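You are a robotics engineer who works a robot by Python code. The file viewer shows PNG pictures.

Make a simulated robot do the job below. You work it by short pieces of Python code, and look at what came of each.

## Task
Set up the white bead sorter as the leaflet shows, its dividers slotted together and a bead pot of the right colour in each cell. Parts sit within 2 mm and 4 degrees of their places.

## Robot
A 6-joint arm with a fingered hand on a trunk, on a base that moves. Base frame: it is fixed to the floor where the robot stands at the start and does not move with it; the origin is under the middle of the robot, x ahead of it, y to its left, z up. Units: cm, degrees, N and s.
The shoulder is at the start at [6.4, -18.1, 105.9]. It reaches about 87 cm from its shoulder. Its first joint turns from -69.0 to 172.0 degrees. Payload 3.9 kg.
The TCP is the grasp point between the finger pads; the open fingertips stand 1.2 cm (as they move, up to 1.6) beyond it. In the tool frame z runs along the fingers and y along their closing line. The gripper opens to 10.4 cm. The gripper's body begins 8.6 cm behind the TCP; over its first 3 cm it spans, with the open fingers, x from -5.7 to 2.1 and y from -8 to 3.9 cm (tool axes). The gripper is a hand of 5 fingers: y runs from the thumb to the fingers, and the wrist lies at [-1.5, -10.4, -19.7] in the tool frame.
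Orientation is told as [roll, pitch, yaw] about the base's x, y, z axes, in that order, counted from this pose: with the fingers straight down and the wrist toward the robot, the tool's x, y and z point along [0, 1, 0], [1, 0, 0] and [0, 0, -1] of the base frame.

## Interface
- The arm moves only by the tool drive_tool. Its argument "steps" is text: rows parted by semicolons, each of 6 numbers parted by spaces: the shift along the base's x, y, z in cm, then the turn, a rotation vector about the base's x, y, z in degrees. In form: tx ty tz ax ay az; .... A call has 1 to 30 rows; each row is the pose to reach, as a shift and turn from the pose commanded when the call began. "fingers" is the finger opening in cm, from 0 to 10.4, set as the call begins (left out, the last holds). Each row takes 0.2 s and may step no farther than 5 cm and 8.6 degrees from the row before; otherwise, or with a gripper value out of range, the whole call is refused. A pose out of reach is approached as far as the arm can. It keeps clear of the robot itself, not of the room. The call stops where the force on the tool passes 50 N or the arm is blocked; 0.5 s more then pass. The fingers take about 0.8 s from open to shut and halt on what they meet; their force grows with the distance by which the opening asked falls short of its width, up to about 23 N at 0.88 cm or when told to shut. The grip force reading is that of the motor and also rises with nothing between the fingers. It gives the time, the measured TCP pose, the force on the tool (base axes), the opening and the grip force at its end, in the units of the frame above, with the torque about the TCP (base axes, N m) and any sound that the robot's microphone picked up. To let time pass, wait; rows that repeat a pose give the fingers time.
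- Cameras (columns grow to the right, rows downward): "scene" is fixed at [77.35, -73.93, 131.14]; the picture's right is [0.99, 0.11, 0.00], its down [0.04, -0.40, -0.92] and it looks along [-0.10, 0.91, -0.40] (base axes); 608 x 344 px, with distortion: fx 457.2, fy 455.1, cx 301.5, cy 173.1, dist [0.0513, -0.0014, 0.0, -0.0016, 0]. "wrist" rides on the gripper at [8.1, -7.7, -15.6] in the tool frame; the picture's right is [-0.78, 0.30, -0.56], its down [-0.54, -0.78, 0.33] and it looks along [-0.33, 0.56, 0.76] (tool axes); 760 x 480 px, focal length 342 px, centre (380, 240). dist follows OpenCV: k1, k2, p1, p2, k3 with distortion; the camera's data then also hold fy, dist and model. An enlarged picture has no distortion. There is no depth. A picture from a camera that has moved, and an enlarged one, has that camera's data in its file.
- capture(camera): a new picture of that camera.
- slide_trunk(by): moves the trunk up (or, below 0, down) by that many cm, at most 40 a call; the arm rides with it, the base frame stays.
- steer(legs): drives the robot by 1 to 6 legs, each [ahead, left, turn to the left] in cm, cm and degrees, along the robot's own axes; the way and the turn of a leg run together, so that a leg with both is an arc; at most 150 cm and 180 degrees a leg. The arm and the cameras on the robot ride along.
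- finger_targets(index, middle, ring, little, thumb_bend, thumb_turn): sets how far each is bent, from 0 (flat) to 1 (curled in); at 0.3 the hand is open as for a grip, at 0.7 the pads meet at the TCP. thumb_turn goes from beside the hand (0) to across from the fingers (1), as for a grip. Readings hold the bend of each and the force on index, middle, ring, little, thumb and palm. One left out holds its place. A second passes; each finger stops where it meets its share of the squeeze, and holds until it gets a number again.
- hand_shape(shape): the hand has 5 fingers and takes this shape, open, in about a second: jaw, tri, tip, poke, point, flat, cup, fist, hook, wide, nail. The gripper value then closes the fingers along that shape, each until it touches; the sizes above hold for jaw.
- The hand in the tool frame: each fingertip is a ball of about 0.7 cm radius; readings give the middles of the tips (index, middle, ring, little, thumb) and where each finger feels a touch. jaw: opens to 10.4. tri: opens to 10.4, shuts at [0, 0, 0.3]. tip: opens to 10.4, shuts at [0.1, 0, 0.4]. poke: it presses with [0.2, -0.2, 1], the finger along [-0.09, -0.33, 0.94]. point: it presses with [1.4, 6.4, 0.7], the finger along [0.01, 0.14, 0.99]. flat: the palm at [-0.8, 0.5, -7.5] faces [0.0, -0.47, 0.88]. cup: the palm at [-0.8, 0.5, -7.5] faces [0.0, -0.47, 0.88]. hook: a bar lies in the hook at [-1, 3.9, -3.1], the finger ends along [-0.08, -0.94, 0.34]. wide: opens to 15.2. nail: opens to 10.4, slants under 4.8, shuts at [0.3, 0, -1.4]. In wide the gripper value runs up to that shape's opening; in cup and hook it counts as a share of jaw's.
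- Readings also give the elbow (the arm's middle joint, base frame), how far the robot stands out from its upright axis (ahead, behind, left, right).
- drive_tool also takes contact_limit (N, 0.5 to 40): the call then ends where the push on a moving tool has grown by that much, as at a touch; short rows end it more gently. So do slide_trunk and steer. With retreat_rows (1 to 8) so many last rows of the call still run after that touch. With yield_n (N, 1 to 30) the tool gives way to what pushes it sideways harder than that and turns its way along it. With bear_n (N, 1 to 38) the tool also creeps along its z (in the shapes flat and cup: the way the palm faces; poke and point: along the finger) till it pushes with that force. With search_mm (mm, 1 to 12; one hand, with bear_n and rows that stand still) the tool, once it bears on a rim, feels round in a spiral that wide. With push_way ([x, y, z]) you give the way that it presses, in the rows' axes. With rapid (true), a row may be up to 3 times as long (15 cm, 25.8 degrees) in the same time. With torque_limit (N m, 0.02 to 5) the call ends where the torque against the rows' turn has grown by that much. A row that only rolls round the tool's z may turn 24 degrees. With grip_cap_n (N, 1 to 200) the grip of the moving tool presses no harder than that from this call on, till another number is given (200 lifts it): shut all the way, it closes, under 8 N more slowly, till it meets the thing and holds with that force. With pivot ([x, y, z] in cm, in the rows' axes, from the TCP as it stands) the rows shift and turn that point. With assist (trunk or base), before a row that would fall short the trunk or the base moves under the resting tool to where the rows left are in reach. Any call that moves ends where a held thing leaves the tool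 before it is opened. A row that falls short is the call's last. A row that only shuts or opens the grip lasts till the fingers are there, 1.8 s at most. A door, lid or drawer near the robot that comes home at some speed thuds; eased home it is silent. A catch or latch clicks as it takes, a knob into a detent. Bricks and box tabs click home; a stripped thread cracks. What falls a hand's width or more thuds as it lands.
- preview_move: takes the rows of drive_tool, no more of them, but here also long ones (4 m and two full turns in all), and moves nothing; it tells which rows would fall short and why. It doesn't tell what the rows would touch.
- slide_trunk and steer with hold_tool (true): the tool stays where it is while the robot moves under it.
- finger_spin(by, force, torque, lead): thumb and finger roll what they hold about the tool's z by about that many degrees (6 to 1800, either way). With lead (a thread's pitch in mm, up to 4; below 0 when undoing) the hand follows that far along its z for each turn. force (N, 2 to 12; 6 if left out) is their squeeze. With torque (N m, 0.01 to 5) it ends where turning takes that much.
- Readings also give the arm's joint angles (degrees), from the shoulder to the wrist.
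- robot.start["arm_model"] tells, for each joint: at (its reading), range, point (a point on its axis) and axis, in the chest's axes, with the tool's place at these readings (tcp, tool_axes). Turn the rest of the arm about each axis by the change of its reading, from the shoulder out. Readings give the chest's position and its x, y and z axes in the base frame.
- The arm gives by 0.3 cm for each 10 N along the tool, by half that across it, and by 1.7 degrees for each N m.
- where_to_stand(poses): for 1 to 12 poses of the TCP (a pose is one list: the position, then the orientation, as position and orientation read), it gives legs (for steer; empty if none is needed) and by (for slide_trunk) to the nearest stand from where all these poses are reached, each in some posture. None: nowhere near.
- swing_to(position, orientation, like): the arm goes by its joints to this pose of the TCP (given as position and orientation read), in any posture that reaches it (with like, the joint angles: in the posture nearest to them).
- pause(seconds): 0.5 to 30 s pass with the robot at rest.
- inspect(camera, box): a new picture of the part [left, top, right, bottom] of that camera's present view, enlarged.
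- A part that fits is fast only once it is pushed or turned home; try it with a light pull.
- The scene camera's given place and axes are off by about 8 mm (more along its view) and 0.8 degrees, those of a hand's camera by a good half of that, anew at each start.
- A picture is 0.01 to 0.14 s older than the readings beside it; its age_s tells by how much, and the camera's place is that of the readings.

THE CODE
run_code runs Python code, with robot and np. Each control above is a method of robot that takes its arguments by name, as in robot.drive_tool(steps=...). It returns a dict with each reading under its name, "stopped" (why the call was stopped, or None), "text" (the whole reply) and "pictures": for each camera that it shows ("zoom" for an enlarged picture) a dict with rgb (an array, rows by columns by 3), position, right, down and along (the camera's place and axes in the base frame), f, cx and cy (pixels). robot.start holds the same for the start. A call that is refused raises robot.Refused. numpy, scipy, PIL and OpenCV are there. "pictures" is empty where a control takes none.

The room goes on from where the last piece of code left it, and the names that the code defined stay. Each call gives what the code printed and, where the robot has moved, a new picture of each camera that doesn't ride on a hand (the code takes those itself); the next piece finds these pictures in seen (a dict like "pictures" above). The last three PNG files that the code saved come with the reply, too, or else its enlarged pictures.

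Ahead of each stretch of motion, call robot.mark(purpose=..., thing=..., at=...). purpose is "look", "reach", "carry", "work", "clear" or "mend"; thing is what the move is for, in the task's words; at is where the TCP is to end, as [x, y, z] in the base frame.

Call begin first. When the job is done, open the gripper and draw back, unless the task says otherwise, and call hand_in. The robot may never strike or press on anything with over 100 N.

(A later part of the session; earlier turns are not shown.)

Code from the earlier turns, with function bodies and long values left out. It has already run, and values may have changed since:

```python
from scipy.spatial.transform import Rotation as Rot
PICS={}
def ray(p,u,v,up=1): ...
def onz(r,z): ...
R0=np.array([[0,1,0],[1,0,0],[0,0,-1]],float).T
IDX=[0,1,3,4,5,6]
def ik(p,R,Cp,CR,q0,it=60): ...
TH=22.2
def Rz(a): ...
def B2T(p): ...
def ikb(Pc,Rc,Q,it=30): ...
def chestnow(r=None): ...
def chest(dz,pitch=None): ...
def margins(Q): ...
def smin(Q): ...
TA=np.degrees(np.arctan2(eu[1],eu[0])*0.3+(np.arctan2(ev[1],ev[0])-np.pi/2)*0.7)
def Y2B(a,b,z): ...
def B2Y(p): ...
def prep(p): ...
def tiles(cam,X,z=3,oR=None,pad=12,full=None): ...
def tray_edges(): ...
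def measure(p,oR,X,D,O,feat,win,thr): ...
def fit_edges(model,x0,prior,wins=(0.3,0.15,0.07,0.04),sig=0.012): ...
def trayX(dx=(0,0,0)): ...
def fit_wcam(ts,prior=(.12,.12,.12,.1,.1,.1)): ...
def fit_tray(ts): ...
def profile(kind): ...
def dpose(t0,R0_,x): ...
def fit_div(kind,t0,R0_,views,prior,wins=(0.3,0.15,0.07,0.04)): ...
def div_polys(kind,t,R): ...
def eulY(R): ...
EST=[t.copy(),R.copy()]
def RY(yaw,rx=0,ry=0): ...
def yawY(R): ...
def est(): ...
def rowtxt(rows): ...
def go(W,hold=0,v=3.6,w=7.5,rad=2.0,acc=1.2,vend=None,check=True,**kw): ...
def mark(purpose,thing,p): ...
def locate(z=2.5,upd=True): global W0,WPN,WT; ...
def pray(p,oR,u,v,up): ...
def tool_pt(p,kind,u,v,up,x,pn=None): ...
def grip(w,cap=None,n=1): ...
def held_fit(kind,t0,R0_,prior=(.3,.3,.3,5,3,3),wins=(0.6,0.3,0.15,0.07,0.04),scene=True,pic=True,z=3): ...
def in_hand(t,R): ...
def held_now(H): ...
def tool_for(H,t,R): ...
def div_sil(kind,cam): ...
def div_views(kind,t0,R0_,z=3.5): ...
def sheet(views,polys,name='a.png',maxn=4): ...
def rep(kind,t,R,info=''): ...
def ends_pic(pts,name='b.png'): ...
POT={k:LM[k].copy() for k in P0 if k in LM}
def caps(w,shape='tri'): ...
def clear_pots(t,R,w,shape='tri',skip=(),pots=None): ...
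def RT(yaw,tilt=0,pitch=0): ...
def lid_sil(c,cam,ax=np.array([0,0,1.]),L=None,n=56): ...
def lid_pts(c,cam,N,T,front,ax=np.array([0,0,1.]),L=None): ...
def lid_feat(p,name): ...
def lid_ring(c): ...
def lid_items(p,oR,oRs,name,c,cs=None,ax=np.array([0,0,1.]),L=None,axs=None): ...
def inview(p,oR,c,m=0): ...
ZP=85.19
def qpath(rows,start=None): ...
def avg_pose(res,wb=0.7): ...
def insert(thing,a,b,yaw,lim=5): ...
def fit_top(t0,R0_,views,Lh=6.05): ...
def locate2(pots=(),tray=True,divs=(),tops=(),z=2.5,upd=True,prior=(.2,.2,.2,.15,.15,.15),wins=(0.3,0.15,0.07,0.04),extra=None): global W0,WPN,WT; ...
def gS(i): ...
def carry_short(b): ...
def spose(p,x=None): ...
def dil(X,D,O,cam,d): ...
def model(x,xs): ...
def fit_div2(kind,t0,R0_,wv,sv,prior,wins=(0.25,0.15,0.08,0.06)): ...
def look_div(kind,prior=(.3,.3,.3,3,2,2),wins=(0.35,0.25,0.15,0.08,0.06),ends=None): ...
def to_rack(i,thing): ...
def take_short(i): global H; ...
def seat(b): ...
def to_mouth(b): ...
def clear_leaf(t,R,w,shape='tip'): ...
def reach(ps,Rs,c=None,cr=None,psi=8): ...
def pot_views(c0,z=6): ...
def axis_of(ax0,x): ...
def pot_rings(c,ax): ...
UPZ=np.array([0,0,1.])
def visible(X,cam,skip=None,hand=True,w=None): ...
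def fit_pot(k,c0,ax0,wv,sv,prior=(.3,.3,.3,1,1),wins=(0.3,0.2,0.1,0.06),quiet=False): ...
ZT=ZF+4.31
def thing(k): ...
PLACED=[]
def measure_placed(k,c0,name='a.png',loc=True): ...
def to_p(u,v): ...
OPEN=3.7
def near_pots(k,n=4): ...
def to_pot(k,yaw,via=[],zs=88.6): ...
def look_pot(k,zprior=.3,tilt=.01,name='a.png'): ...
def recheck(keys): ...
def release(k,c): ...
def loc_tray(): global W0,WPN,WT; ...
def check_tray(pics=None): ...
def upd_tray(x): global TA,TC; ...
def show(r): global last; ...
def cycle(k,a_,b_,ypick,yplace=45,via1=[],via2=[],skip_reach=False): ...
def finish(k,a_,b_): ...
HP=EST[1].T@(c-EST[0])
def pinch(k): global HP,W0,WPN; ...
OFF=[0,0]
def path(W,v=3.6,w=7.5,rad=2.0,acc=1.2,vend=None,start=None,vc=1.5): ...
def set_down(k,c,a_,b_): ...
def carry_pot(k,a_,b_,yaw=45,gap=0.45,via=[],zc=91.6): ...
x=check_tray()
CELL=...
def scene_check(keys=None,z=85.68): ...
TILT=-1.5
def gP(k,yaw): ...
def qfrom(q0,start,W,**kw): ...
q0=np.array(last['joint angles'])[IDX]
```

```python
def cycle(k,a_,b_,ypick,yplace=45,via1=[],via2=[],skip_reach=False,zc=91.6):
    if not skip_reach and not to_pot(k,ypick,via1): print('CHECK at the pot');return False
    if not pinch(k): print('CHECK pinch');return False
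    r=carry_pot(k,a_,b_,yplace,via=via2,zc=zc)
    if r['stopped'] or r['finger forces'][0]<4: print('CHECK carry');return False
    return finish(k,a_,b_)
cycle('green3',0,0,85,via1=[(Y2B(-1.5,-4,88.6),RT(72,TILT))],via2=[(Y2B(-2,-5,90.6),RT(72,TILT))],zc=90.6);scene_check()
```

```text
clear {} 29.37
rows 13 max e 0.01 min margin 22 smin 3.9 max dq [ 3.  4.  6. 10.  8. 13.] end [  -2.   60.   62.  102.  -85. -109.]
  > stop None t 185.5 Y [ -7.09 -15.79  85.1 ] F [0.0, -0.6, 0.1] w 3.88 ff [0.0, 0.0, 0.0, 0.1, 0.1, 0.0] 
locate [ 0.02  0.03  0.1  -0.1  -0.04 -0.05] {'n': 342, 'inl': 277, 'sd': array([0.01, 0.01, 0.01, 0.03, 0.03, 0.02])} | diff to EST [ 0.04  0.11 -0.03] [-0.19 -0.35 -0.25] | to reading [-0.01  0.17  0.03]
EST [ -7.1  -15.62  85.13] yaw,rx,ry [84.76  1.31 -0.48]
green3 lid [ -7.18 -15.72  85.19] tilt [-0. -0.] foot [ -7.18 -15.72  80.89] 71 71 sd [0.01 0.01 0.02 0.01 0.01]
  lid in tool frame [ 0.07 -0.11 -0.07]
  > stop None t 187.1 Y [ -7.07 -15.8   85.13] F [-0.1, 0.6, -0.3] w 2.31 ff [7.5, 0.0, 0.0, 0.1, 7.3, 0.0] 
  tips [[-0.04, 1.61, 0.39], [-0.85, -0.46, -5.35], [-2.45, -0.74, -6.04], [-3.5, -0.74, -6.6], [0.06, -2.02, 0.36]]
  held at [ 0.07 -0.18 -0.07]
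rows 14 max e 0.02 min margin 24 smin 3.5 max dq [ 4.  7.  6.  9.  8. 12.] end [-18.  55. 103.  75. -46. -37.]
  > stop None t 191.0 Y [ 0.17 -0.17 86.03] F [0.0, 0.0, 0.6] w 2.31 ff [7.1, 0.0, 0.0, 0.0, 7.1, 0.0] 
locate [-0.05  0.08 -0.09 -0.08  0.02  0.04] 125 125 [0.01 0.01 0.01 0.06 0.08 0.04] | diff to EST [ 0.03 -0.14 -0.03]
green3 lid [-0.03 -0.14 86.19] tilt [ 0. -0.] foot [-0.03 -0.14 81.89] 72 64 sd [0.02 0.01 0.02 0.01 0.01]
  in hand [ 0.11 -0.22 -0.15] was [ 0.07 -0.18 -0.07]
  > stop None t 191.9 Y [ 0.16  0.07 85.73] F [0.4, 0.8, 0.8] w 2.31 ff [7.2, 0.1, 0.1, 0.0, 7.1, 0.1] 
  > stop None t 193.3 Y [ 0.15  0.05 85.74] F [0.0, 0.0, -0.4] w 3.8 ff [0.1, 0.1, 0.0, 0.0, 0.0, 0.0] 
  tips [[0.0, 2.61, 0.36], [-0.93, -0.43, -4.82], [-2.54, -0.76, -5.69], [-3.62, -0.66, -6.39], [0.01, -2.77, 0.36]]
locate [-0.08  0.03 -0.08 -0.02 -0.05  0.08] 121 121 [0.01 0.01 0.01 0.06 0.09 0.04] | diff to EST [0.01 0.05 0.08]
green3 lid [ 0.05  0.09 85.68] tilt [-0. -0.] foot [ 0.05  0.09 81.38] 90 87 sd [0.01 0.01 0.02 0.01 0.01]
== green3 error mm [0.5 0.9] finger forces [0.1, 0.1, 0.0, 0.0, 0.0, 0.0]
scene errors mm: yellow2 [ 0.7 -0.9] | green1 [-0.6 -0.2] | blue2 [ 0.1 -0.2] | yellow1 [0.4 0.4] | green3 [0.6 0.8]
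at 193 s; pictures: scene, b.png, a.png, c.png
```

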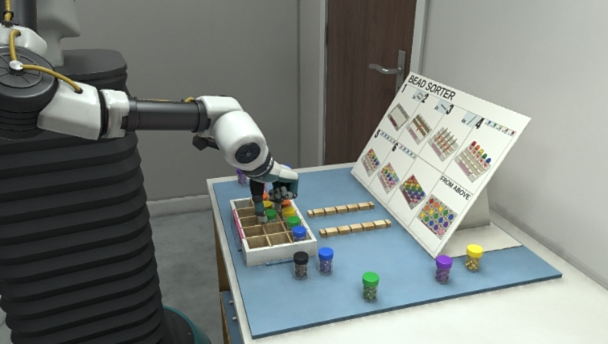

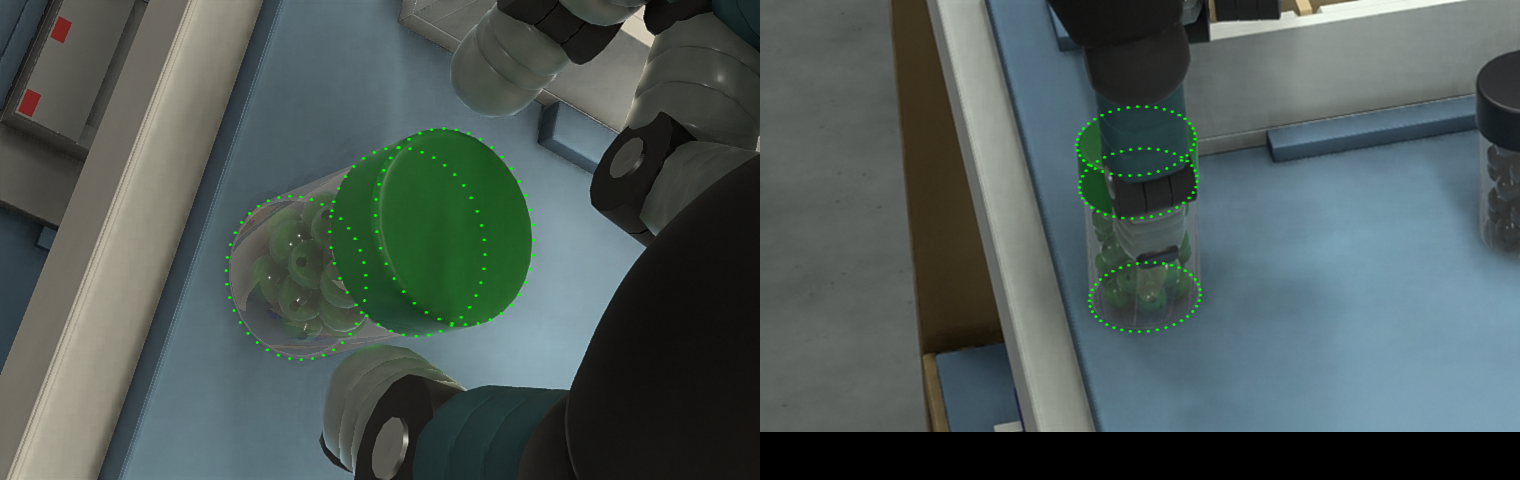

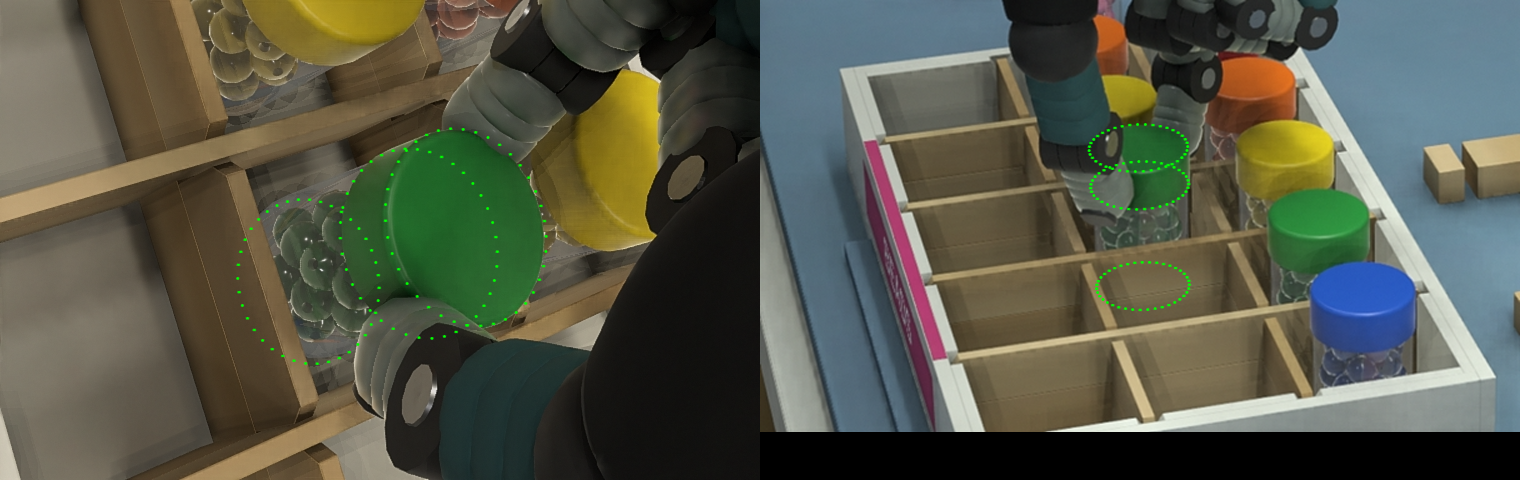

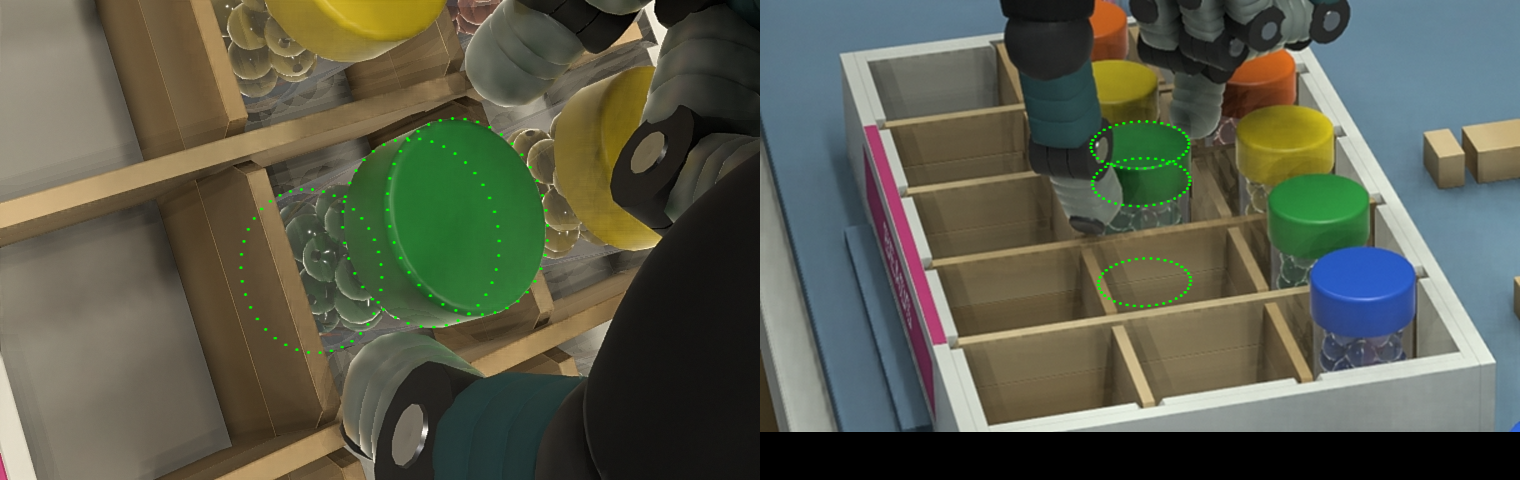

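```python
OFF=[-0.025,-0.025]
def gP(k,yaw):
    R=RT(yaw,TILT);return np.r_[POT[k][:2],ZP-0.04]-R[:,0]*0.06+R[:,1]*0.08,R
cycle('blue1',0,-4,66,zc=91.0);scene_check()
```

```text
clear {} 14.85
rows 13 max e 0.02 min margin 22 smin 5.6 max dq [6. 8. 3. 5. 8. 3.] end [ 16.   7.  88.  40. -82. -57.]
  > stop None t 197.0 Y [ 9.5  23.57 85.19] F [-0.4, -0.4, 0.2] w 3.8 ff [0.1, 0.1, 0.0, 0.0, 0.0, 0.0] 
locate [ 0.02  0.1   0.07  0.05 -0.11  0.  ] {'n': 176, 'inl': 150, 'sd': array([0.  , 0.01, 0.01, 0.13, 0.1 , 0.04])} | diff to EST [-0.04  0.17 -0.02] [-0.01 -0.4   0.02] | to reading [-0.03  0.28 -0.06]
EST [ 9.47 23.85 85.13] yaw,rx,ry [66.04  1.36 -1.  ]
blue1 lid [ 9.43 23.63 85.2 ] tilt [-0.  0.] foot [ 9.43 23.63 80.9 ] 76 63 sd [0.01 0.01 0.02 0.01 0.01]
  lid in tool frame [-0.05 -0.21 -0.07]
  > stop None t 198.6 Y [ 9.49 23.55 85.19] F [-0.3, -0.6, -0.3] w 2.17 ff [6.6, 0.1, 0.1, 0.0, 6.8, 0.0] 
  tips [[0.02, 1.55, 0.45], [-0.87, -0.48, -5.29], [-2.54, -0.69, -6.11], [-3.65, -0.77, -6.64], [0.02, -2.03, 0.34]]
  held at [-0.09 -0.13 -0.07]
rows 15 max e 0.02 min margin 20 smin 3.0 max dq [ 8. 10.  4.  9. 11.  4.] end [-19.  61.  97.  87. -43. -46.]
  > stop None t 202.2 Y [-0.09 -4.22 86.12] F [-0.1, 0.5, -0.3] w 2.29 ff [6.5, 0.0, 0.1, 0.0, 6.6, 0.1] 
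locate [-0.    0.02 -0.12 -0.06 -0.08 -0.  ] 275 271 [0.01 0.01 0.01 0.07 0.05 0.03] | diff to EST [-0.1  -0.23 -0.07]
blue1 lid [-0.13 -4.28 86.15] tilt [-0. -0.] foot [-0.13 -4.28 81.85] 74 64 sd [0.02 0.01 0.02 0.01 0.01]
  in hand [-0.11 -0.18 -0.15] was [-0.09 -0.13 -0.07]
  > stop None t 203.9 Y [ 0.15 -3.9  85.72] F [0.5, 0.5, 0.2] w 2.29 ff [6.6, 0.1, 0.0, 0.1, 6.6, 0.0] 
  > stop None t 205.3 Y [ 0.07 -3.83 85.72] F [-0.6, -0.6, 0.1] w 3.81 ff [0.1, 0.0, 0.0, 0.0, 0.0, 0.0] 
  tips [[0.04, 2.64, 0.41], [-0.87, -0.42, -4.78], [-2.46, -0.76, -5.63], [-3.63, -0.83, -6.41], [0.02, -2.72, 0.11]]
locate [ 0.04  0.07 -0.09 -0.09  0.01  0.07] 257 257 [0.01 0.01 0.01 0.07 0.05 0.03] | diff to EST [0.07 0.09 0.02]
blue1 lid [ 0.08 -3.93 85.69] tilt [-0.  0.] foot [ 0.08 -3.93 81.39] 95 93 sd [0.01 0.01 0.02 0.01 0.01]
== blue1 error mm [0.8 0.7] finger forces [0.1, 0.0, 0.0, 0.0, 0.0, 0.0]
scene errors mm: red [1.6 1.1] | green1 [-0.6 -0.3] | blue2 [ 0.1 -0.3] | blue1 [1.  0.8]
at 205 s; pictures: scene, b.png, a.png, c.png
```

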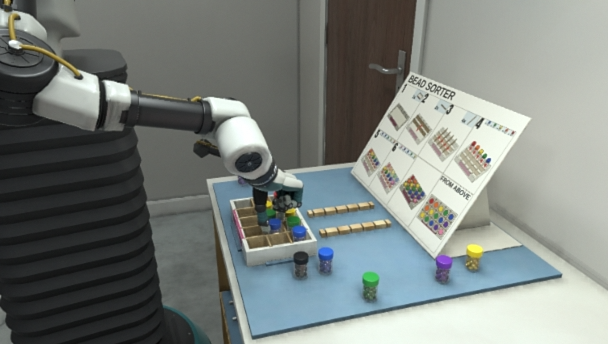

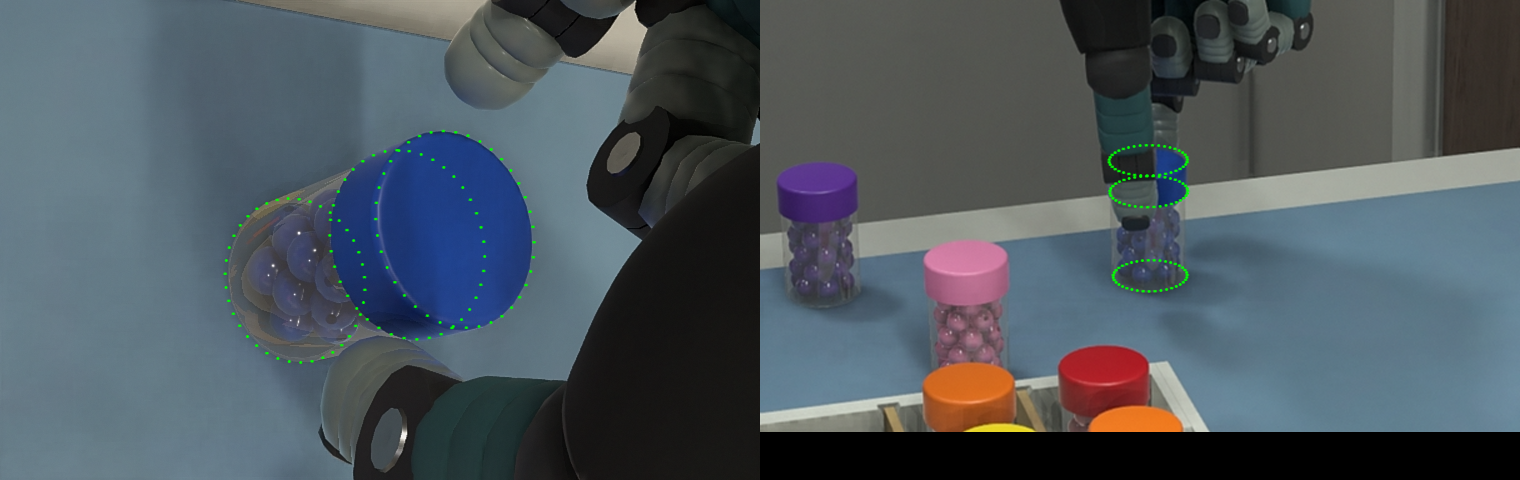

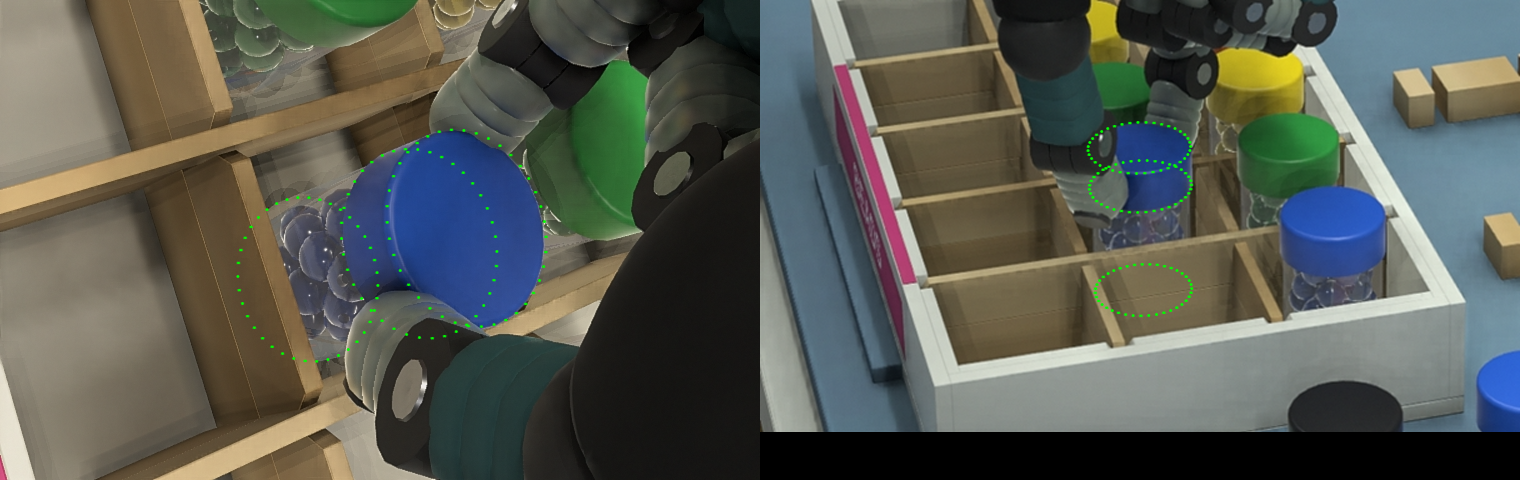

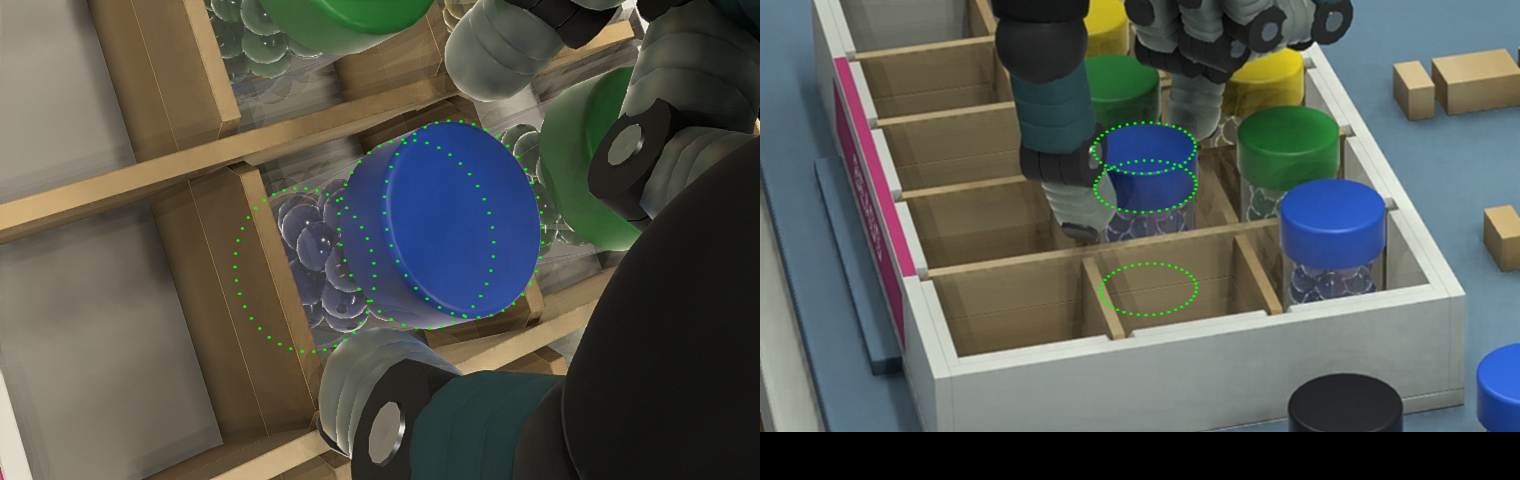

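```python
def set_down(k,c,a_,b_):
    d=(Y2B(a_+OFF[0],b_+OFF[1],ZT-0.01)-c)*[0.85,0.85,1];mark('carry',thing(k),EST[0]+d)
    return go([(EST[0]+d*[1,1,0.4],EST[1]),(EST[0]+d,EST[1])],v=0.3,acc=0.25,rad=0.1,contact_limit=4)
OFF=[-0.015,-0.015]
for y in (70,78,85,92):
    g,Rg=gP('purple1',y)
    W=[(np.r_[EST[0][:2],88.6],EST[1]),(np.r_[g[:2],88.6],Rg),(g,Rg)]
    rows=path(W,3.6,7.5,1,vend=.5);print(y,end=' ');qpath(rows)
    rows=np.vstack([rows,rows[-1]+[0,0,3,0,0,0],rows[-1]+[0,0,6,0,0,0]]);print(robot.preview_move(steps=rowtxt(rows))['text'].split('\n')[0][:200])
```

```text
70 rows 14 max e 0.01 min margin 3 smin 4.7 max dq [3. 8. 3. 6. 7. 4.] end [ -2.   4. 110.  37. -87. -56.]
every row is in reach
78 rows 14 max e 0.01 min margin 4 smin 4.8 max dq [3. 8. 3. 6. 8. 4.] end [  0.   5. 108.  40. -92. -62.]
every row is in reach
85 rows 14 max e 0.01 min margin 5 smin 4.8 max dq [3. 8. 3. 5. 8. 4.] end [  3.   5. 106.  43. -96. -68.]
every row is in reach
92 rows 14 max e 0.01 min margin 5 smin 4.8 max dq [4. 8. 3. 5. 8. 5.] end [   5.    5.  103.   44. -100.  -73.]
every row is in reach
at 205 s; pictures: scene
```

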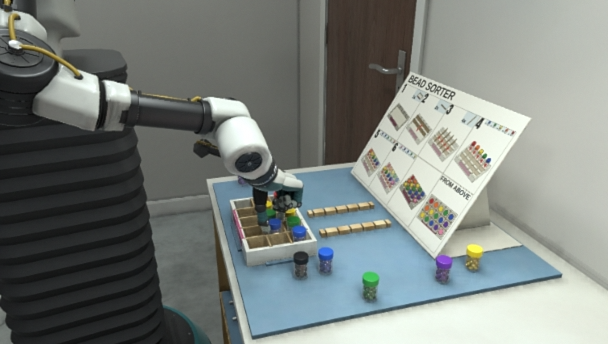

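```python
cycle('purple1',0,-8,80,zc=91.0);scene_check()
```

```text
clear {} 24.52
rows 14 max e 0.01 min margin 4 smin 4.8 max dq [3. 8. 3. 6. 8. 4.] end [  1.   5. 107.  41. -93. -64.]
  > stop None t 208.6 Y [-1.42 25.56 85.16] F [0.7, 0.2, 0.2] w 3.81 ff [0.0, 0.0, 0.0, 0.0, 0.0, 0.0] 
locate [-0.01 -0.04  0.16 -0.03  0.03 -0.23] {'n': 133, 'inl': 130, 'sd': array([0.01, 0.01, 0.02, 0.13, 0.14, 0.1 ])} | diff to EST [-0.04  0.06  0.13] [ 0.2  -0.03 -0.39] | to reading [-0.08  0.13  0.13]
EST [-1.5  25.69 85.29] yaw,rx,ry [79.61  1.67 -0.3 ]
purple1 lid [-1.52 25.56 85.19] tilt [ 0. -0.] foot [-1.52 25.56 80.89] 77 69 sd [0.01 0.01 0.02 0.01 0.01]
  lid in tool frame [-0.   -0.13  0.09]
  > stop None t 209.8 Y [-1.43 25.55 85.17] F [0.3, 0.2, 0.1] w 2.06 ff [6.9, 0.0, 0.0, 0.0, 6.9, 0.1] 
  tips [[0.02, 1.6, 0.38], [-0.79, -0.29, -4.96], [-2.52, -0.69, -5.78], [-3.63, -0.78, -6.41], [0.0, -2.08, 0.29]]
  held at [-0.02 -0.11  0.08]
rows 16 max e 0.02 min margin 6 smin 2.5 max dq [ 5.  9.  5. 11.  9.  6.] end [-18.  64.  90.  97. -44. -56.]
  > stop None t 213.4 Y [ 0.08 -7.96 86.12] F [-0.6, -0.6, -0.5] w 2.03 ff [8.1, 0.1, 0.1, 0.0, 8.1, 0.0] 
locate [ 0.06  0.07 -0.01 -0.04 -0.01  0.02] 288 285 [0.01 0.   0.01 0.06 0.03 0.02] | diff to EST [ 0.13  0.01 -0.14]
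purple1 lid [-0.03 -7.93 86.17] tilt [ 0. -0.] foot [-0.03 -7.93 81.87] 67 58 sd [0.02 0.01 0.02 0.01 0.01]
  in hand [ 0.13 -0.17 -0.09] was [-0.02 -0.11  0.08]
  > stop None t 214.4 Y [ 0.13 -8.16 85.73] F [-0.1, -0.2, 0.6] w 2.03 ff [8.1, 0.0, 0.0, 0.0, 8.2, 0.1] 
  > stop None t 215.7 Y [ 0.12 -8.17 85.7 ] F [-0.8, -0.2, -1.0] w 3.64 ff [0.0, 0.0, 0.1, 0.0, 0.0, 0.0] 
  tips [[0.04, 2.64, 0.39], [-0.84, -0.34, -4.86], [-2.51, -0.56, -5.83], [-3.5, -0.89, -6.39], [0.01, -2.77, 0.37]]
locate [ 0.02 -0.01 -0.03 -0.01 -0.08  0.08] 265 263 [0.01 0.   0.02 0.06 0.03 0.02] | diff to EST [ 0.04 -0.1   0.  ]
purple1 lid [ 0.07 -8.13 85.68] tilt [-0.  0.] foot [ 0.07 -8.13 81.38] 89 81 sd [0.01 0.01 0.02 0.01 0.01]
== purple1 error mm [ 0.7 -1.3] finger forces [0.0, 0.0, 0.1, 0.0, 0.0, 0.0]
scene errors mm: orange1 [ 1. -1.] | blue2 [ 0.1 -0.2] | purple1 [ 0.9 -1.3]
at 216 s; pictures: scene, b.png, a.png, c.png
```

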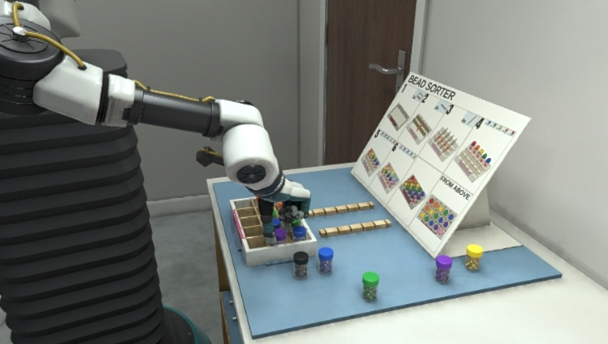

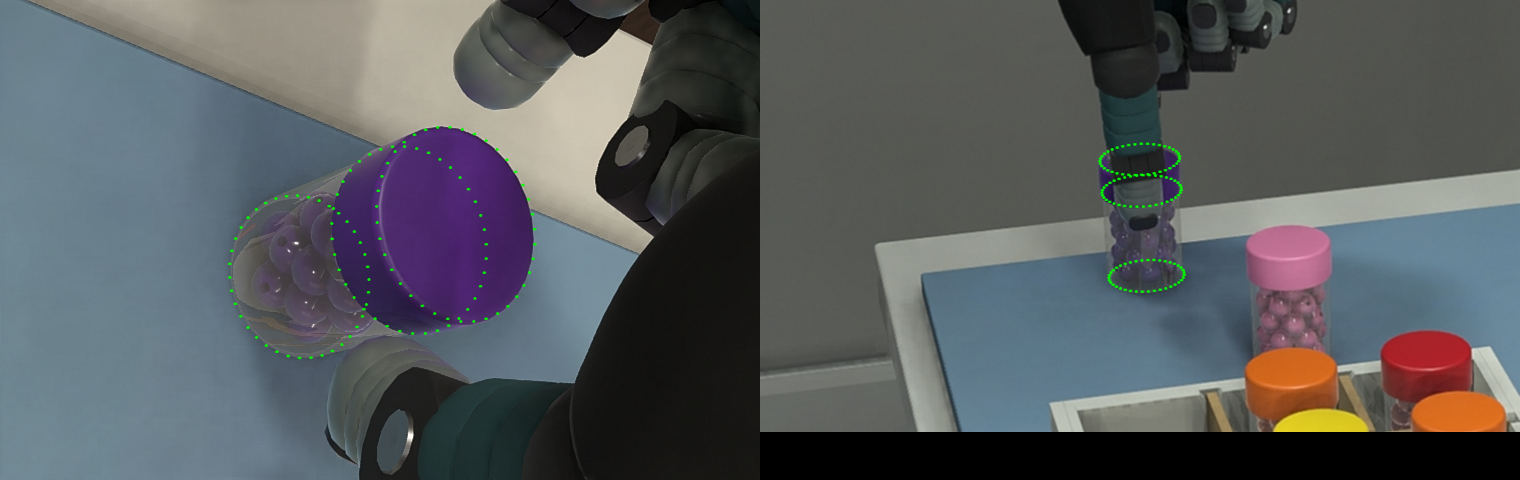

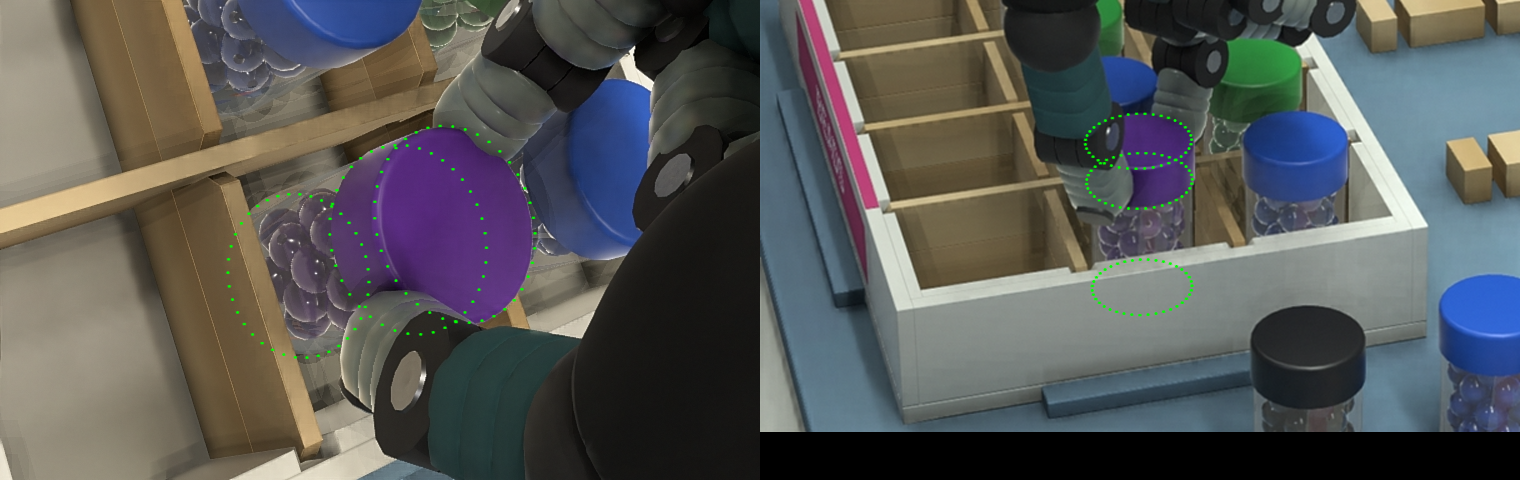

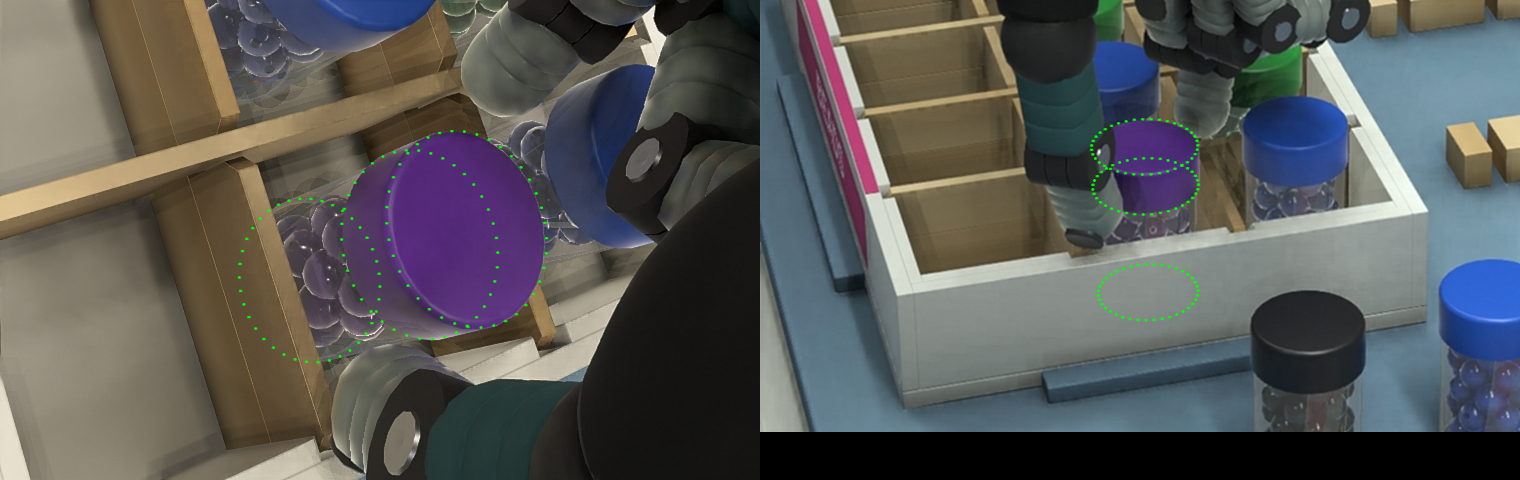

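```python
def trim(k,a_,b_,tol=0.085,purpose='work',n=2):
    for i in range(n+1):
        c,ax=look_pot(k,zprior=.05);e=(B2Y(c)-[a_+OFF[0],b_+OFF[1],0])[:2];print('   standing error mm',(e*10).round(1))
        if np.linalg.norm(e)<tol or i==n: return c
        d=Rz(TA)@np.r_[-e*0.85,0];mark(purpose,thing(k),EST[0]+d)
        r=robot.drive_tool(steps=rowtxt([np.r_[d*.5+[0,0,.1],0,0,0],np.r_[d+[0,0,.1],0,0,0],np.r_[d,0,0,0]]),contact_limit=4);show(r);EST[0]=EST[0]+d
def finish(k,a_,b_):
    global HP
    c,ax=look_pot(k);e=B2Y(c)-[a_,b_,ZT+0.45]
    if np.abs(e).max()>0.4 or np.abs(EST[1].T@(c-EST[0])-HP).max()>0.3: print('CHECK hover');return False
    HP=EST[1].T@(c-EST[0])
    r=set_down(k,c,a_,b_)
    if r['stopped']: print('CHECK set down');return False
    trim(k,a_,b_,n=1)
    release(k,Y2B(a_,b_,ZT));e=(B2Y(POT[k])-[a_,b_,0])[:2];print('==',k,'error mm',(e*10).round(1),'finger forces',last['finger forces'])
    return np.linalg.norm(e)<0.13
k='purple1';print(EST[1].T@(POT[k]-EST[0]))
mark('mend',thing(k),EST[0]);PLACED.remove(k)
if pinch(k):
    c=trim(k,0,-8,tol=0.06,purpose='mend');release(k,Y2B(0,-8,ZT))
```

```text
[ 0.08 -0.16 -0.09]
  > stop None t 217.3 Y [ 0.12 -8.17 85.7 ] F [-0.9, -0.1, -0.8] w 2.13 ff [7.2, 0.0, 0.0, 0.0, 7.2, 0.1] 
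  tips [[0.02, 1.76, 0.36], [-0.84, -0.26, -5.4], [-2.49, -0.66, -6.14], [-3.58, -0.82, -6.75], [-0.06, -1.93, 0.28]]
  held at [ 0.05 -0.02 -0.09]
locate [ 0.02 -0.01 -0.03 -0.01 -0.08  0.09] 274 270 [0.01 0.   0.01 0.06 0.03 0.02] | diff to EST [ 0. -0. -0.]
purple1 lid [ 0.17 -8.05 85.71] tilt [-0. -0.] foot [ 0.17 -8.05 81.41] 69 65 sd [0.01 0.01 0.02 0.01 0.01]
  in hand [ 0.06 -0.03 -0.11] was [ 0.05 -0.02 -0.09]
   standing error mm [ 1.9 -0.3]
  > stop None t 218.4 Y [ 0.12 -8.12 85.66] F [0.2, 0.4, -0.7] w 2.13 ff [7.2, 0.0, 0.0, 0.0, 7.4, 0.0] 
locate [ 0.06  0.02 -0.01 -0.08  0.   -0.01] 278 278 [0.01 0.   0.01 0.06 0.03 0.02] | diff to EST [-0.06  0.06 -0.03]
purple1 lid [-0.06 -7.96 85.7 ] tilt [-0. -0.] foot [-0.06 -7.96 81.4 ] 70 61 sd [0.01 0.01 0.02 0.01 0.01]
  in hand [ 0.08 -0.04 -0.13] was [ 0.05 -0.02 -0.09]
   standing error mm [-0.5  0.5]
  > stop None t 219.6 Y [ 0.01 -8.25 85.6 ] F [-0.6, -0.2, -0.4] w 2.13 ff [7.3, 0.0, 0.0, 0.1, 7.2, 0.0] 
locate [ 0.    0.03  0.   -0.14 -0.02  0.07] 283 283 [0.01 0.   0.01 0.06 0.03 0.02] | diff to EST [0.03 0.01 0.01]
purple1 lid [-0.01 -7.99 85.73] tilt [-0. -0.] foot [-0.01 -7.99 81.43] 70 63 sd [0.01 0.01 0.02 0.01 0.01]
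  in hand [ 0.09 -0.05 -0.15] was [ 0.05 -0.02 -0.09]
   standing error mm [0.  0.2]
  > stop None t 220.9 Y [ 0.01 -8.25 85.6 ] F [-0.5, 0.2, 0.2] w 3.73 ff [0.1, 0.1, 0.1, 0.1, 0.0, 0.1] 
  tips [[0.14, 2.59, 0.36], [-0.95, -0.48, -4.8], [-2.48, -0.69, -5.75], [-3.63, -0.82, -6.35], [0.07, -2.69, 0.29]]
locate [ 0.01  0.03 -0.   -0.14 -0.03  0.07] 284 283 [0.01 0.   0.01 0.06 0.03 0.02] | diff to EST [ 0.02 -0.   -0.01]
purple1 lid [ 0.02 -7.99 85.69] tilt [-0.  0.] foot [ 0.02 -7.99 81.39] 93 87 sd [0.01 0.01 0.02 0.01 0.01]
at 221 s; pictures: scene, a.png, c.png
```

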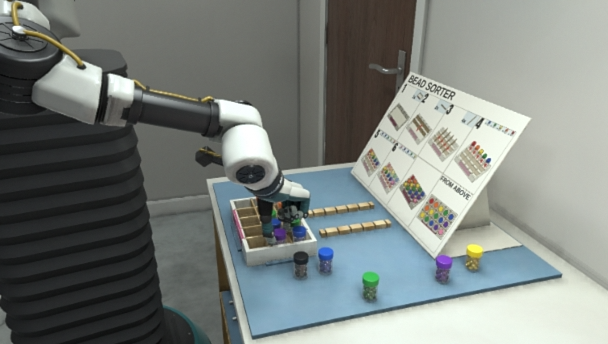

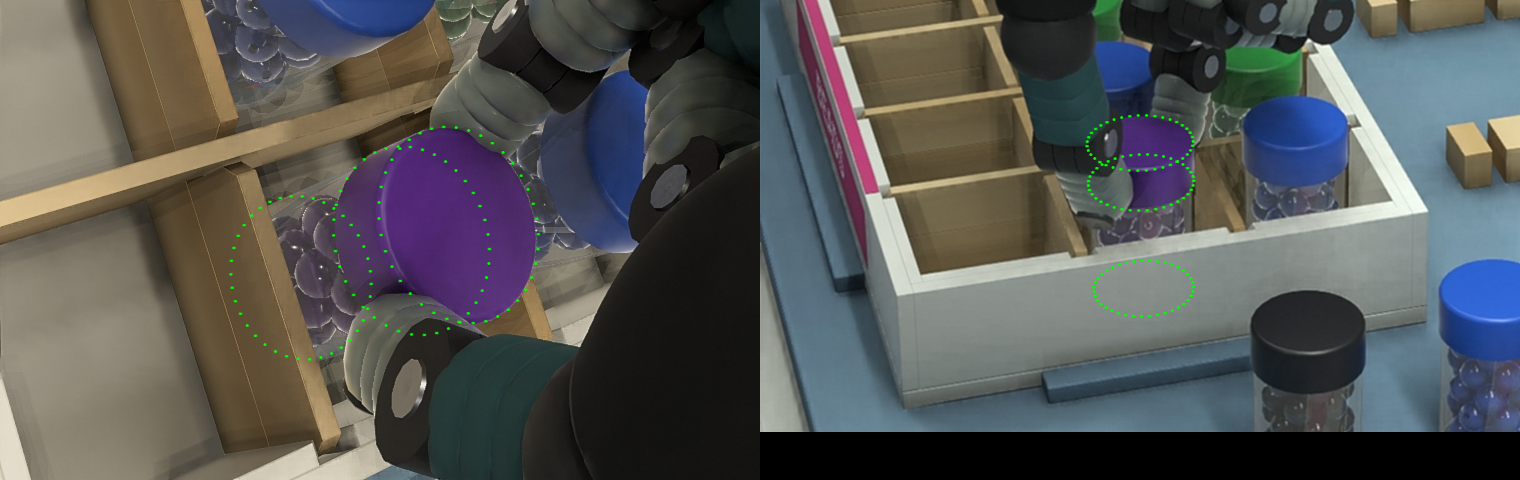

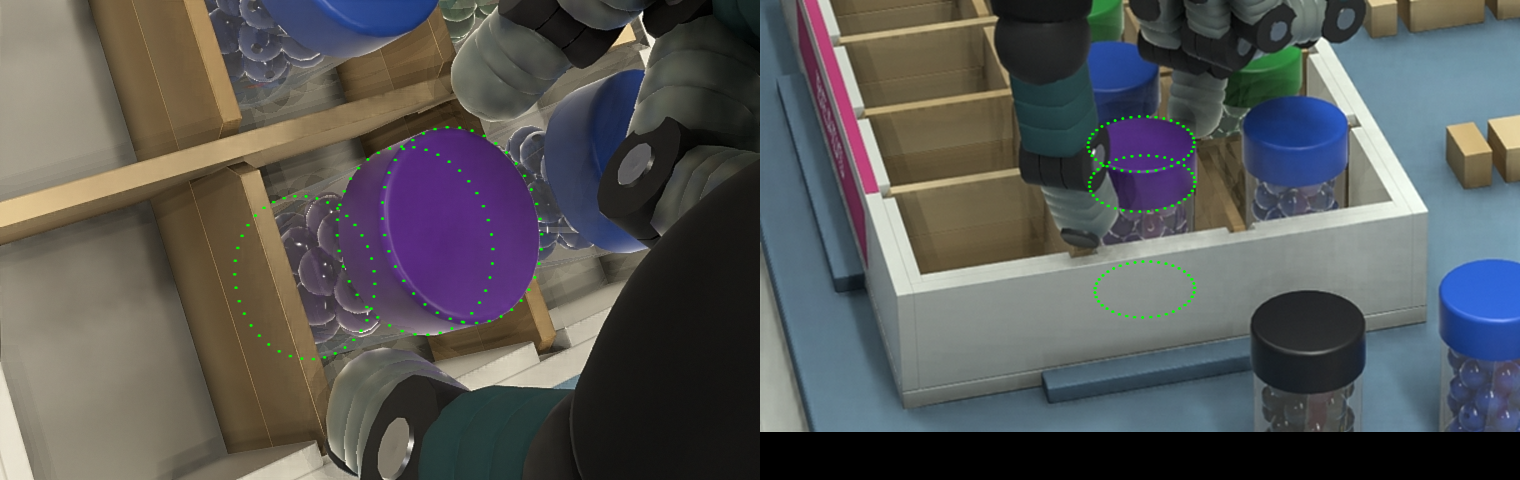

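```python
def TY(a,b,z): return B2T(Y2B(a,b,z))
dy=TA-TH
T2=[('yellow3',B2T(POT['yellow3']),[-25,-10,5,15]),('purple2',B2T(POT['purple2']),[-45,-20,0,20,45]),('green2',B2T(POT['green2']),[-45,-20,0,20,45]),('blue3',B2T(POT['blue3']),[-45,45,60]),('pink',B2T(POT['pink']),[20,45,60,80])]
T2+=[('c%d'%b,TY(-4,b,85.7),[45,-45]) for b in (8,4,0,-4,-8)]
def eval2(u0,v0,psi,dz,detail=False):
    c,cr=chest(dz);c=Rz(psi)@c+[u0,v0,0];cr=Rz(psi)@cr;Ps=[];Rs=[];Qs=[];own=[]
    for n,(k,p,ys) in enumerate(T2):
        for y in ys:
            for h in (0,5):
                Ps.append(cr.T@(np.array(p)+[0,0,h]-c));Rs.append(cr.T@Rz(y)@R0);yy=y-psi;Qs.append([5,30,90,yy*.6+20,-60,-yy*.8]);own.append(n)
    Q,e=ikb(np.array(Ps),np.array(Rs),np.array(Qs,float),25);m=np.minimum(margins(Q),(smin(Q)-2.5)*6);m[e>0.1]=-30
    m=m.reshape(-1,2).min(1);own=np.array(own)[::2]
    if detail:
        for n,t in enumerate(T2): print(t[0],t[2],m[own==n].round(0),Q[::2][own==n][m[own==n].argmax()].round(0))
    return np.array([m[own==n].max() for n in range(len(T2))])
RES={}
for u0 in (16,19):
  for v0 in range(-30,16,5):
    for psi in range(10,71,10):
      for dz in (15,21,27): RES[(u0,v0,psi,dz)]=eval2(u0,v0,psi,dz)
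nm=[t[0] for t in T2]
for k_ in sorted(RES,key=lambda k:-np.minimum(RES[k],8).clip(-8).sum()-0.1*RES[k].min())[:14]: print(k_,RES[k_].round(0))
print(B2T(onz(ray(PICS['w2a'],*((np.array([465,437])-[380,240])/342.2*PICS['w2a']['f']+[PICS['w2a']['cx'],PICS['w2a']['cy']])),0)))
```

```text
(19, 5, 20, 27) [-30.   9.  16.  17.   8.  10.  11.  -5.  11.  16.]
(16, 10, 10, 27) [-30. -30.  24.  38.  11.  19.  20.  17.  14.  26.]
(16, 15, 10, 27) [-30. -30.  15.  35.  19.  20.  16.  17.  25.  18.]
(16, 0, 20, 27) [-30.   3.  29.  31.  -0.   6.  14.  14.   6.  10.]
(19, 15, 10, 27) [-30. -30.  22.  29.  18.  16.   6.  17.  20.  11.]
(19, 10, 10, 27) [-30. -30.  28.  33.   3.  14.  16.  10.  13.  21.]
(16, -10, 40, 27) [  9.  24. -30.   8.   8.   3.   9.   9.  -7.   6.]
(16, -5, 30, 27) [-30.  19.   8.  20.   1.   5.  11.  11.  -6.   8.]
(16, 5, 10, 27) [-30. -30.  29.  28.   1.   7.  19.  20.  19.  12.]
(16, 5, 20, 27) [-30. -30.  24.  24.  10.  14.  15.  -0.  14.  19.]
(16, 10, 20, 27) [-30. -30.  20.  16.  24.  13.   3.  18.  17.   5.]
(16, 5, 10, 21) [-30.   0.  31.  25.   3.   9.   9.   6.  -3.  14.]
(16, 0, 30, 27) [-30.  15. -30.   5.  15.  11.   9.  -2.  12.  15.]
(16, 10, 10, 21) [-30. -30.  28.  23.   8.   9.   2.   1.  15.   9.]
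[   1.98 -143.85   -0.  ]
at 221 s; pictures: none, as the robot has not moved
```

```python
q0=np.array(last['joint angles'])[IDX];st_=EST;pots=dict(POT)
for k,yp,ypl,via in [('pink',50,-45,[]),('blue3',-45,-45,[]),('green2',-38,-45,[])]:
    g,Rg=gP(k,yp);print(k,clear_pots(g,Rg,OPEN,'tip',(k,),pots))
    q=qfrom(q0,st_,[(np.r_[st_[0][:2],88.6],st_[1]),(np.r_[g[:2],88.6],Rg),(g,Rg)])
    tp=Y2B(*CELL[k],ZT);Rp=RT(ypl,TILT);print('  place',clear_pots(tp,Rp,OPEN,'tip',(k,),pots))
    q0=qfrom(q,(g,Rg),[(np.r_[g[:2],91],Rg)]+via+[(np.r_[tp[:2],91],Rp),(tp,Rp)]);st_=(tp,Rp);pots[k]=tp
T2=[('yellow3',B2T(POT['yellow3']),[-25,-10,5,15]),('purple2',B2T(POT['purple2']),[-45,-20,0,20,45])]+[('c%d'%b,TY(-4,b,85.7),[45,-45]) for b in (8,-4)]
RES={}
for u0 in (14,16.5,19):
  for v0 in range(-30,11,4):
    for psi in range(15,66,5):
      for dz in (21,27): RES[(u0,v0,psi,dz)]=eval2(u0,v0,psi,dz)
best=sorted(RES,key=lambda k:-RES[k].min())
for k_ in best[:10]: print(k_,RES[k_].round(0))
eval2(*best[0],True)
```

```text
pink {}
   rows 13 max e 0.01 margin 22 smin 4.4 max dq [3. 8. 4. 9. 6. 7.] end [ -4.  16. 109.  40. -73. -37.]
  place {'purple1': 0.53}
   rows 20 max e 0.01 margin 21 smin 3.5 max dq [ 4.  7.  4.  5.  4. 10.] end [-27.  40. 108.  -3. -65.  78.]
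blue3 {'black': 1.0}
   rows 9 max e 0.00 margin 31 smin 5.4 max dq [7. 4. 7. 3. 3. 6.] end [ -2.  39.  81.   7. -57.  60.]
  place {'blue1': 0.23, 'green3': 0.62}
   rows 13 max e 0.01 margin 23 smin 6.1 max dq [4. 6. 6. 5. 4. 3.] end [-21.  20. 112. -16. -73.  66.]
green2 {}
   rows 14 max e 0.01 margin 15 smin 5.6 max dq [7. 6. 9. 5. 4. 8.] end [ 17.  41.  51.  21. -42.  31.]
  place {'yellow1': 0.53, 'blue3': 0.92, 'green3': 0.21}
   rows 17 max e 0.01 margin 13 smin 5.9 max dq [6. 8. 8. 7. 4. 7.] end [-18.  11. 113. -23. -74.  61.]
(19, -2, 35, 27) [ 7. 21.  6.  6.]
(19, -2, 40, 27) [12.  7.  6. 11.]
(16.5, -6, 40, 27) [ 6. 19.  9.  5.]
(16.5, -6, 45, 27) [11.  4.  8. 12.]
(14, -14, 50, 27) [11. 10. 13.  3.]
(14, -10, 45, 27) [ 3. 17. 12.  6.]
(14, -10, 50, 27) [ 8.  3. 10.  9.]
(14, -6, 35, 21) [ 8. 19.  2.  5.]
(14, -18, 50, 27) [14. 17.  1.  1.]
(14, -18, 55, 27) [14.  1. 10.  1.]
yellow3 [-25, -10, 5, 15] [  7.   7.  -2. -30.] [ 22.  43.  41.  17. -43.  41.]
purple2 [-45, -20, 0, 20, 45] [ 21.  12.   5.   5. -15.] [ -0.  47.  66.  12. -60.  77.]
c8 [45, -45] [  6. -36.] [-34.  15. 129.  13. -57.  -0.]
c-4 [45, -45] [-30.   6.] [-32.   6. 122. -32. -86.  85.]
at 221 s; pictures: none, as the robot has not moved
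```

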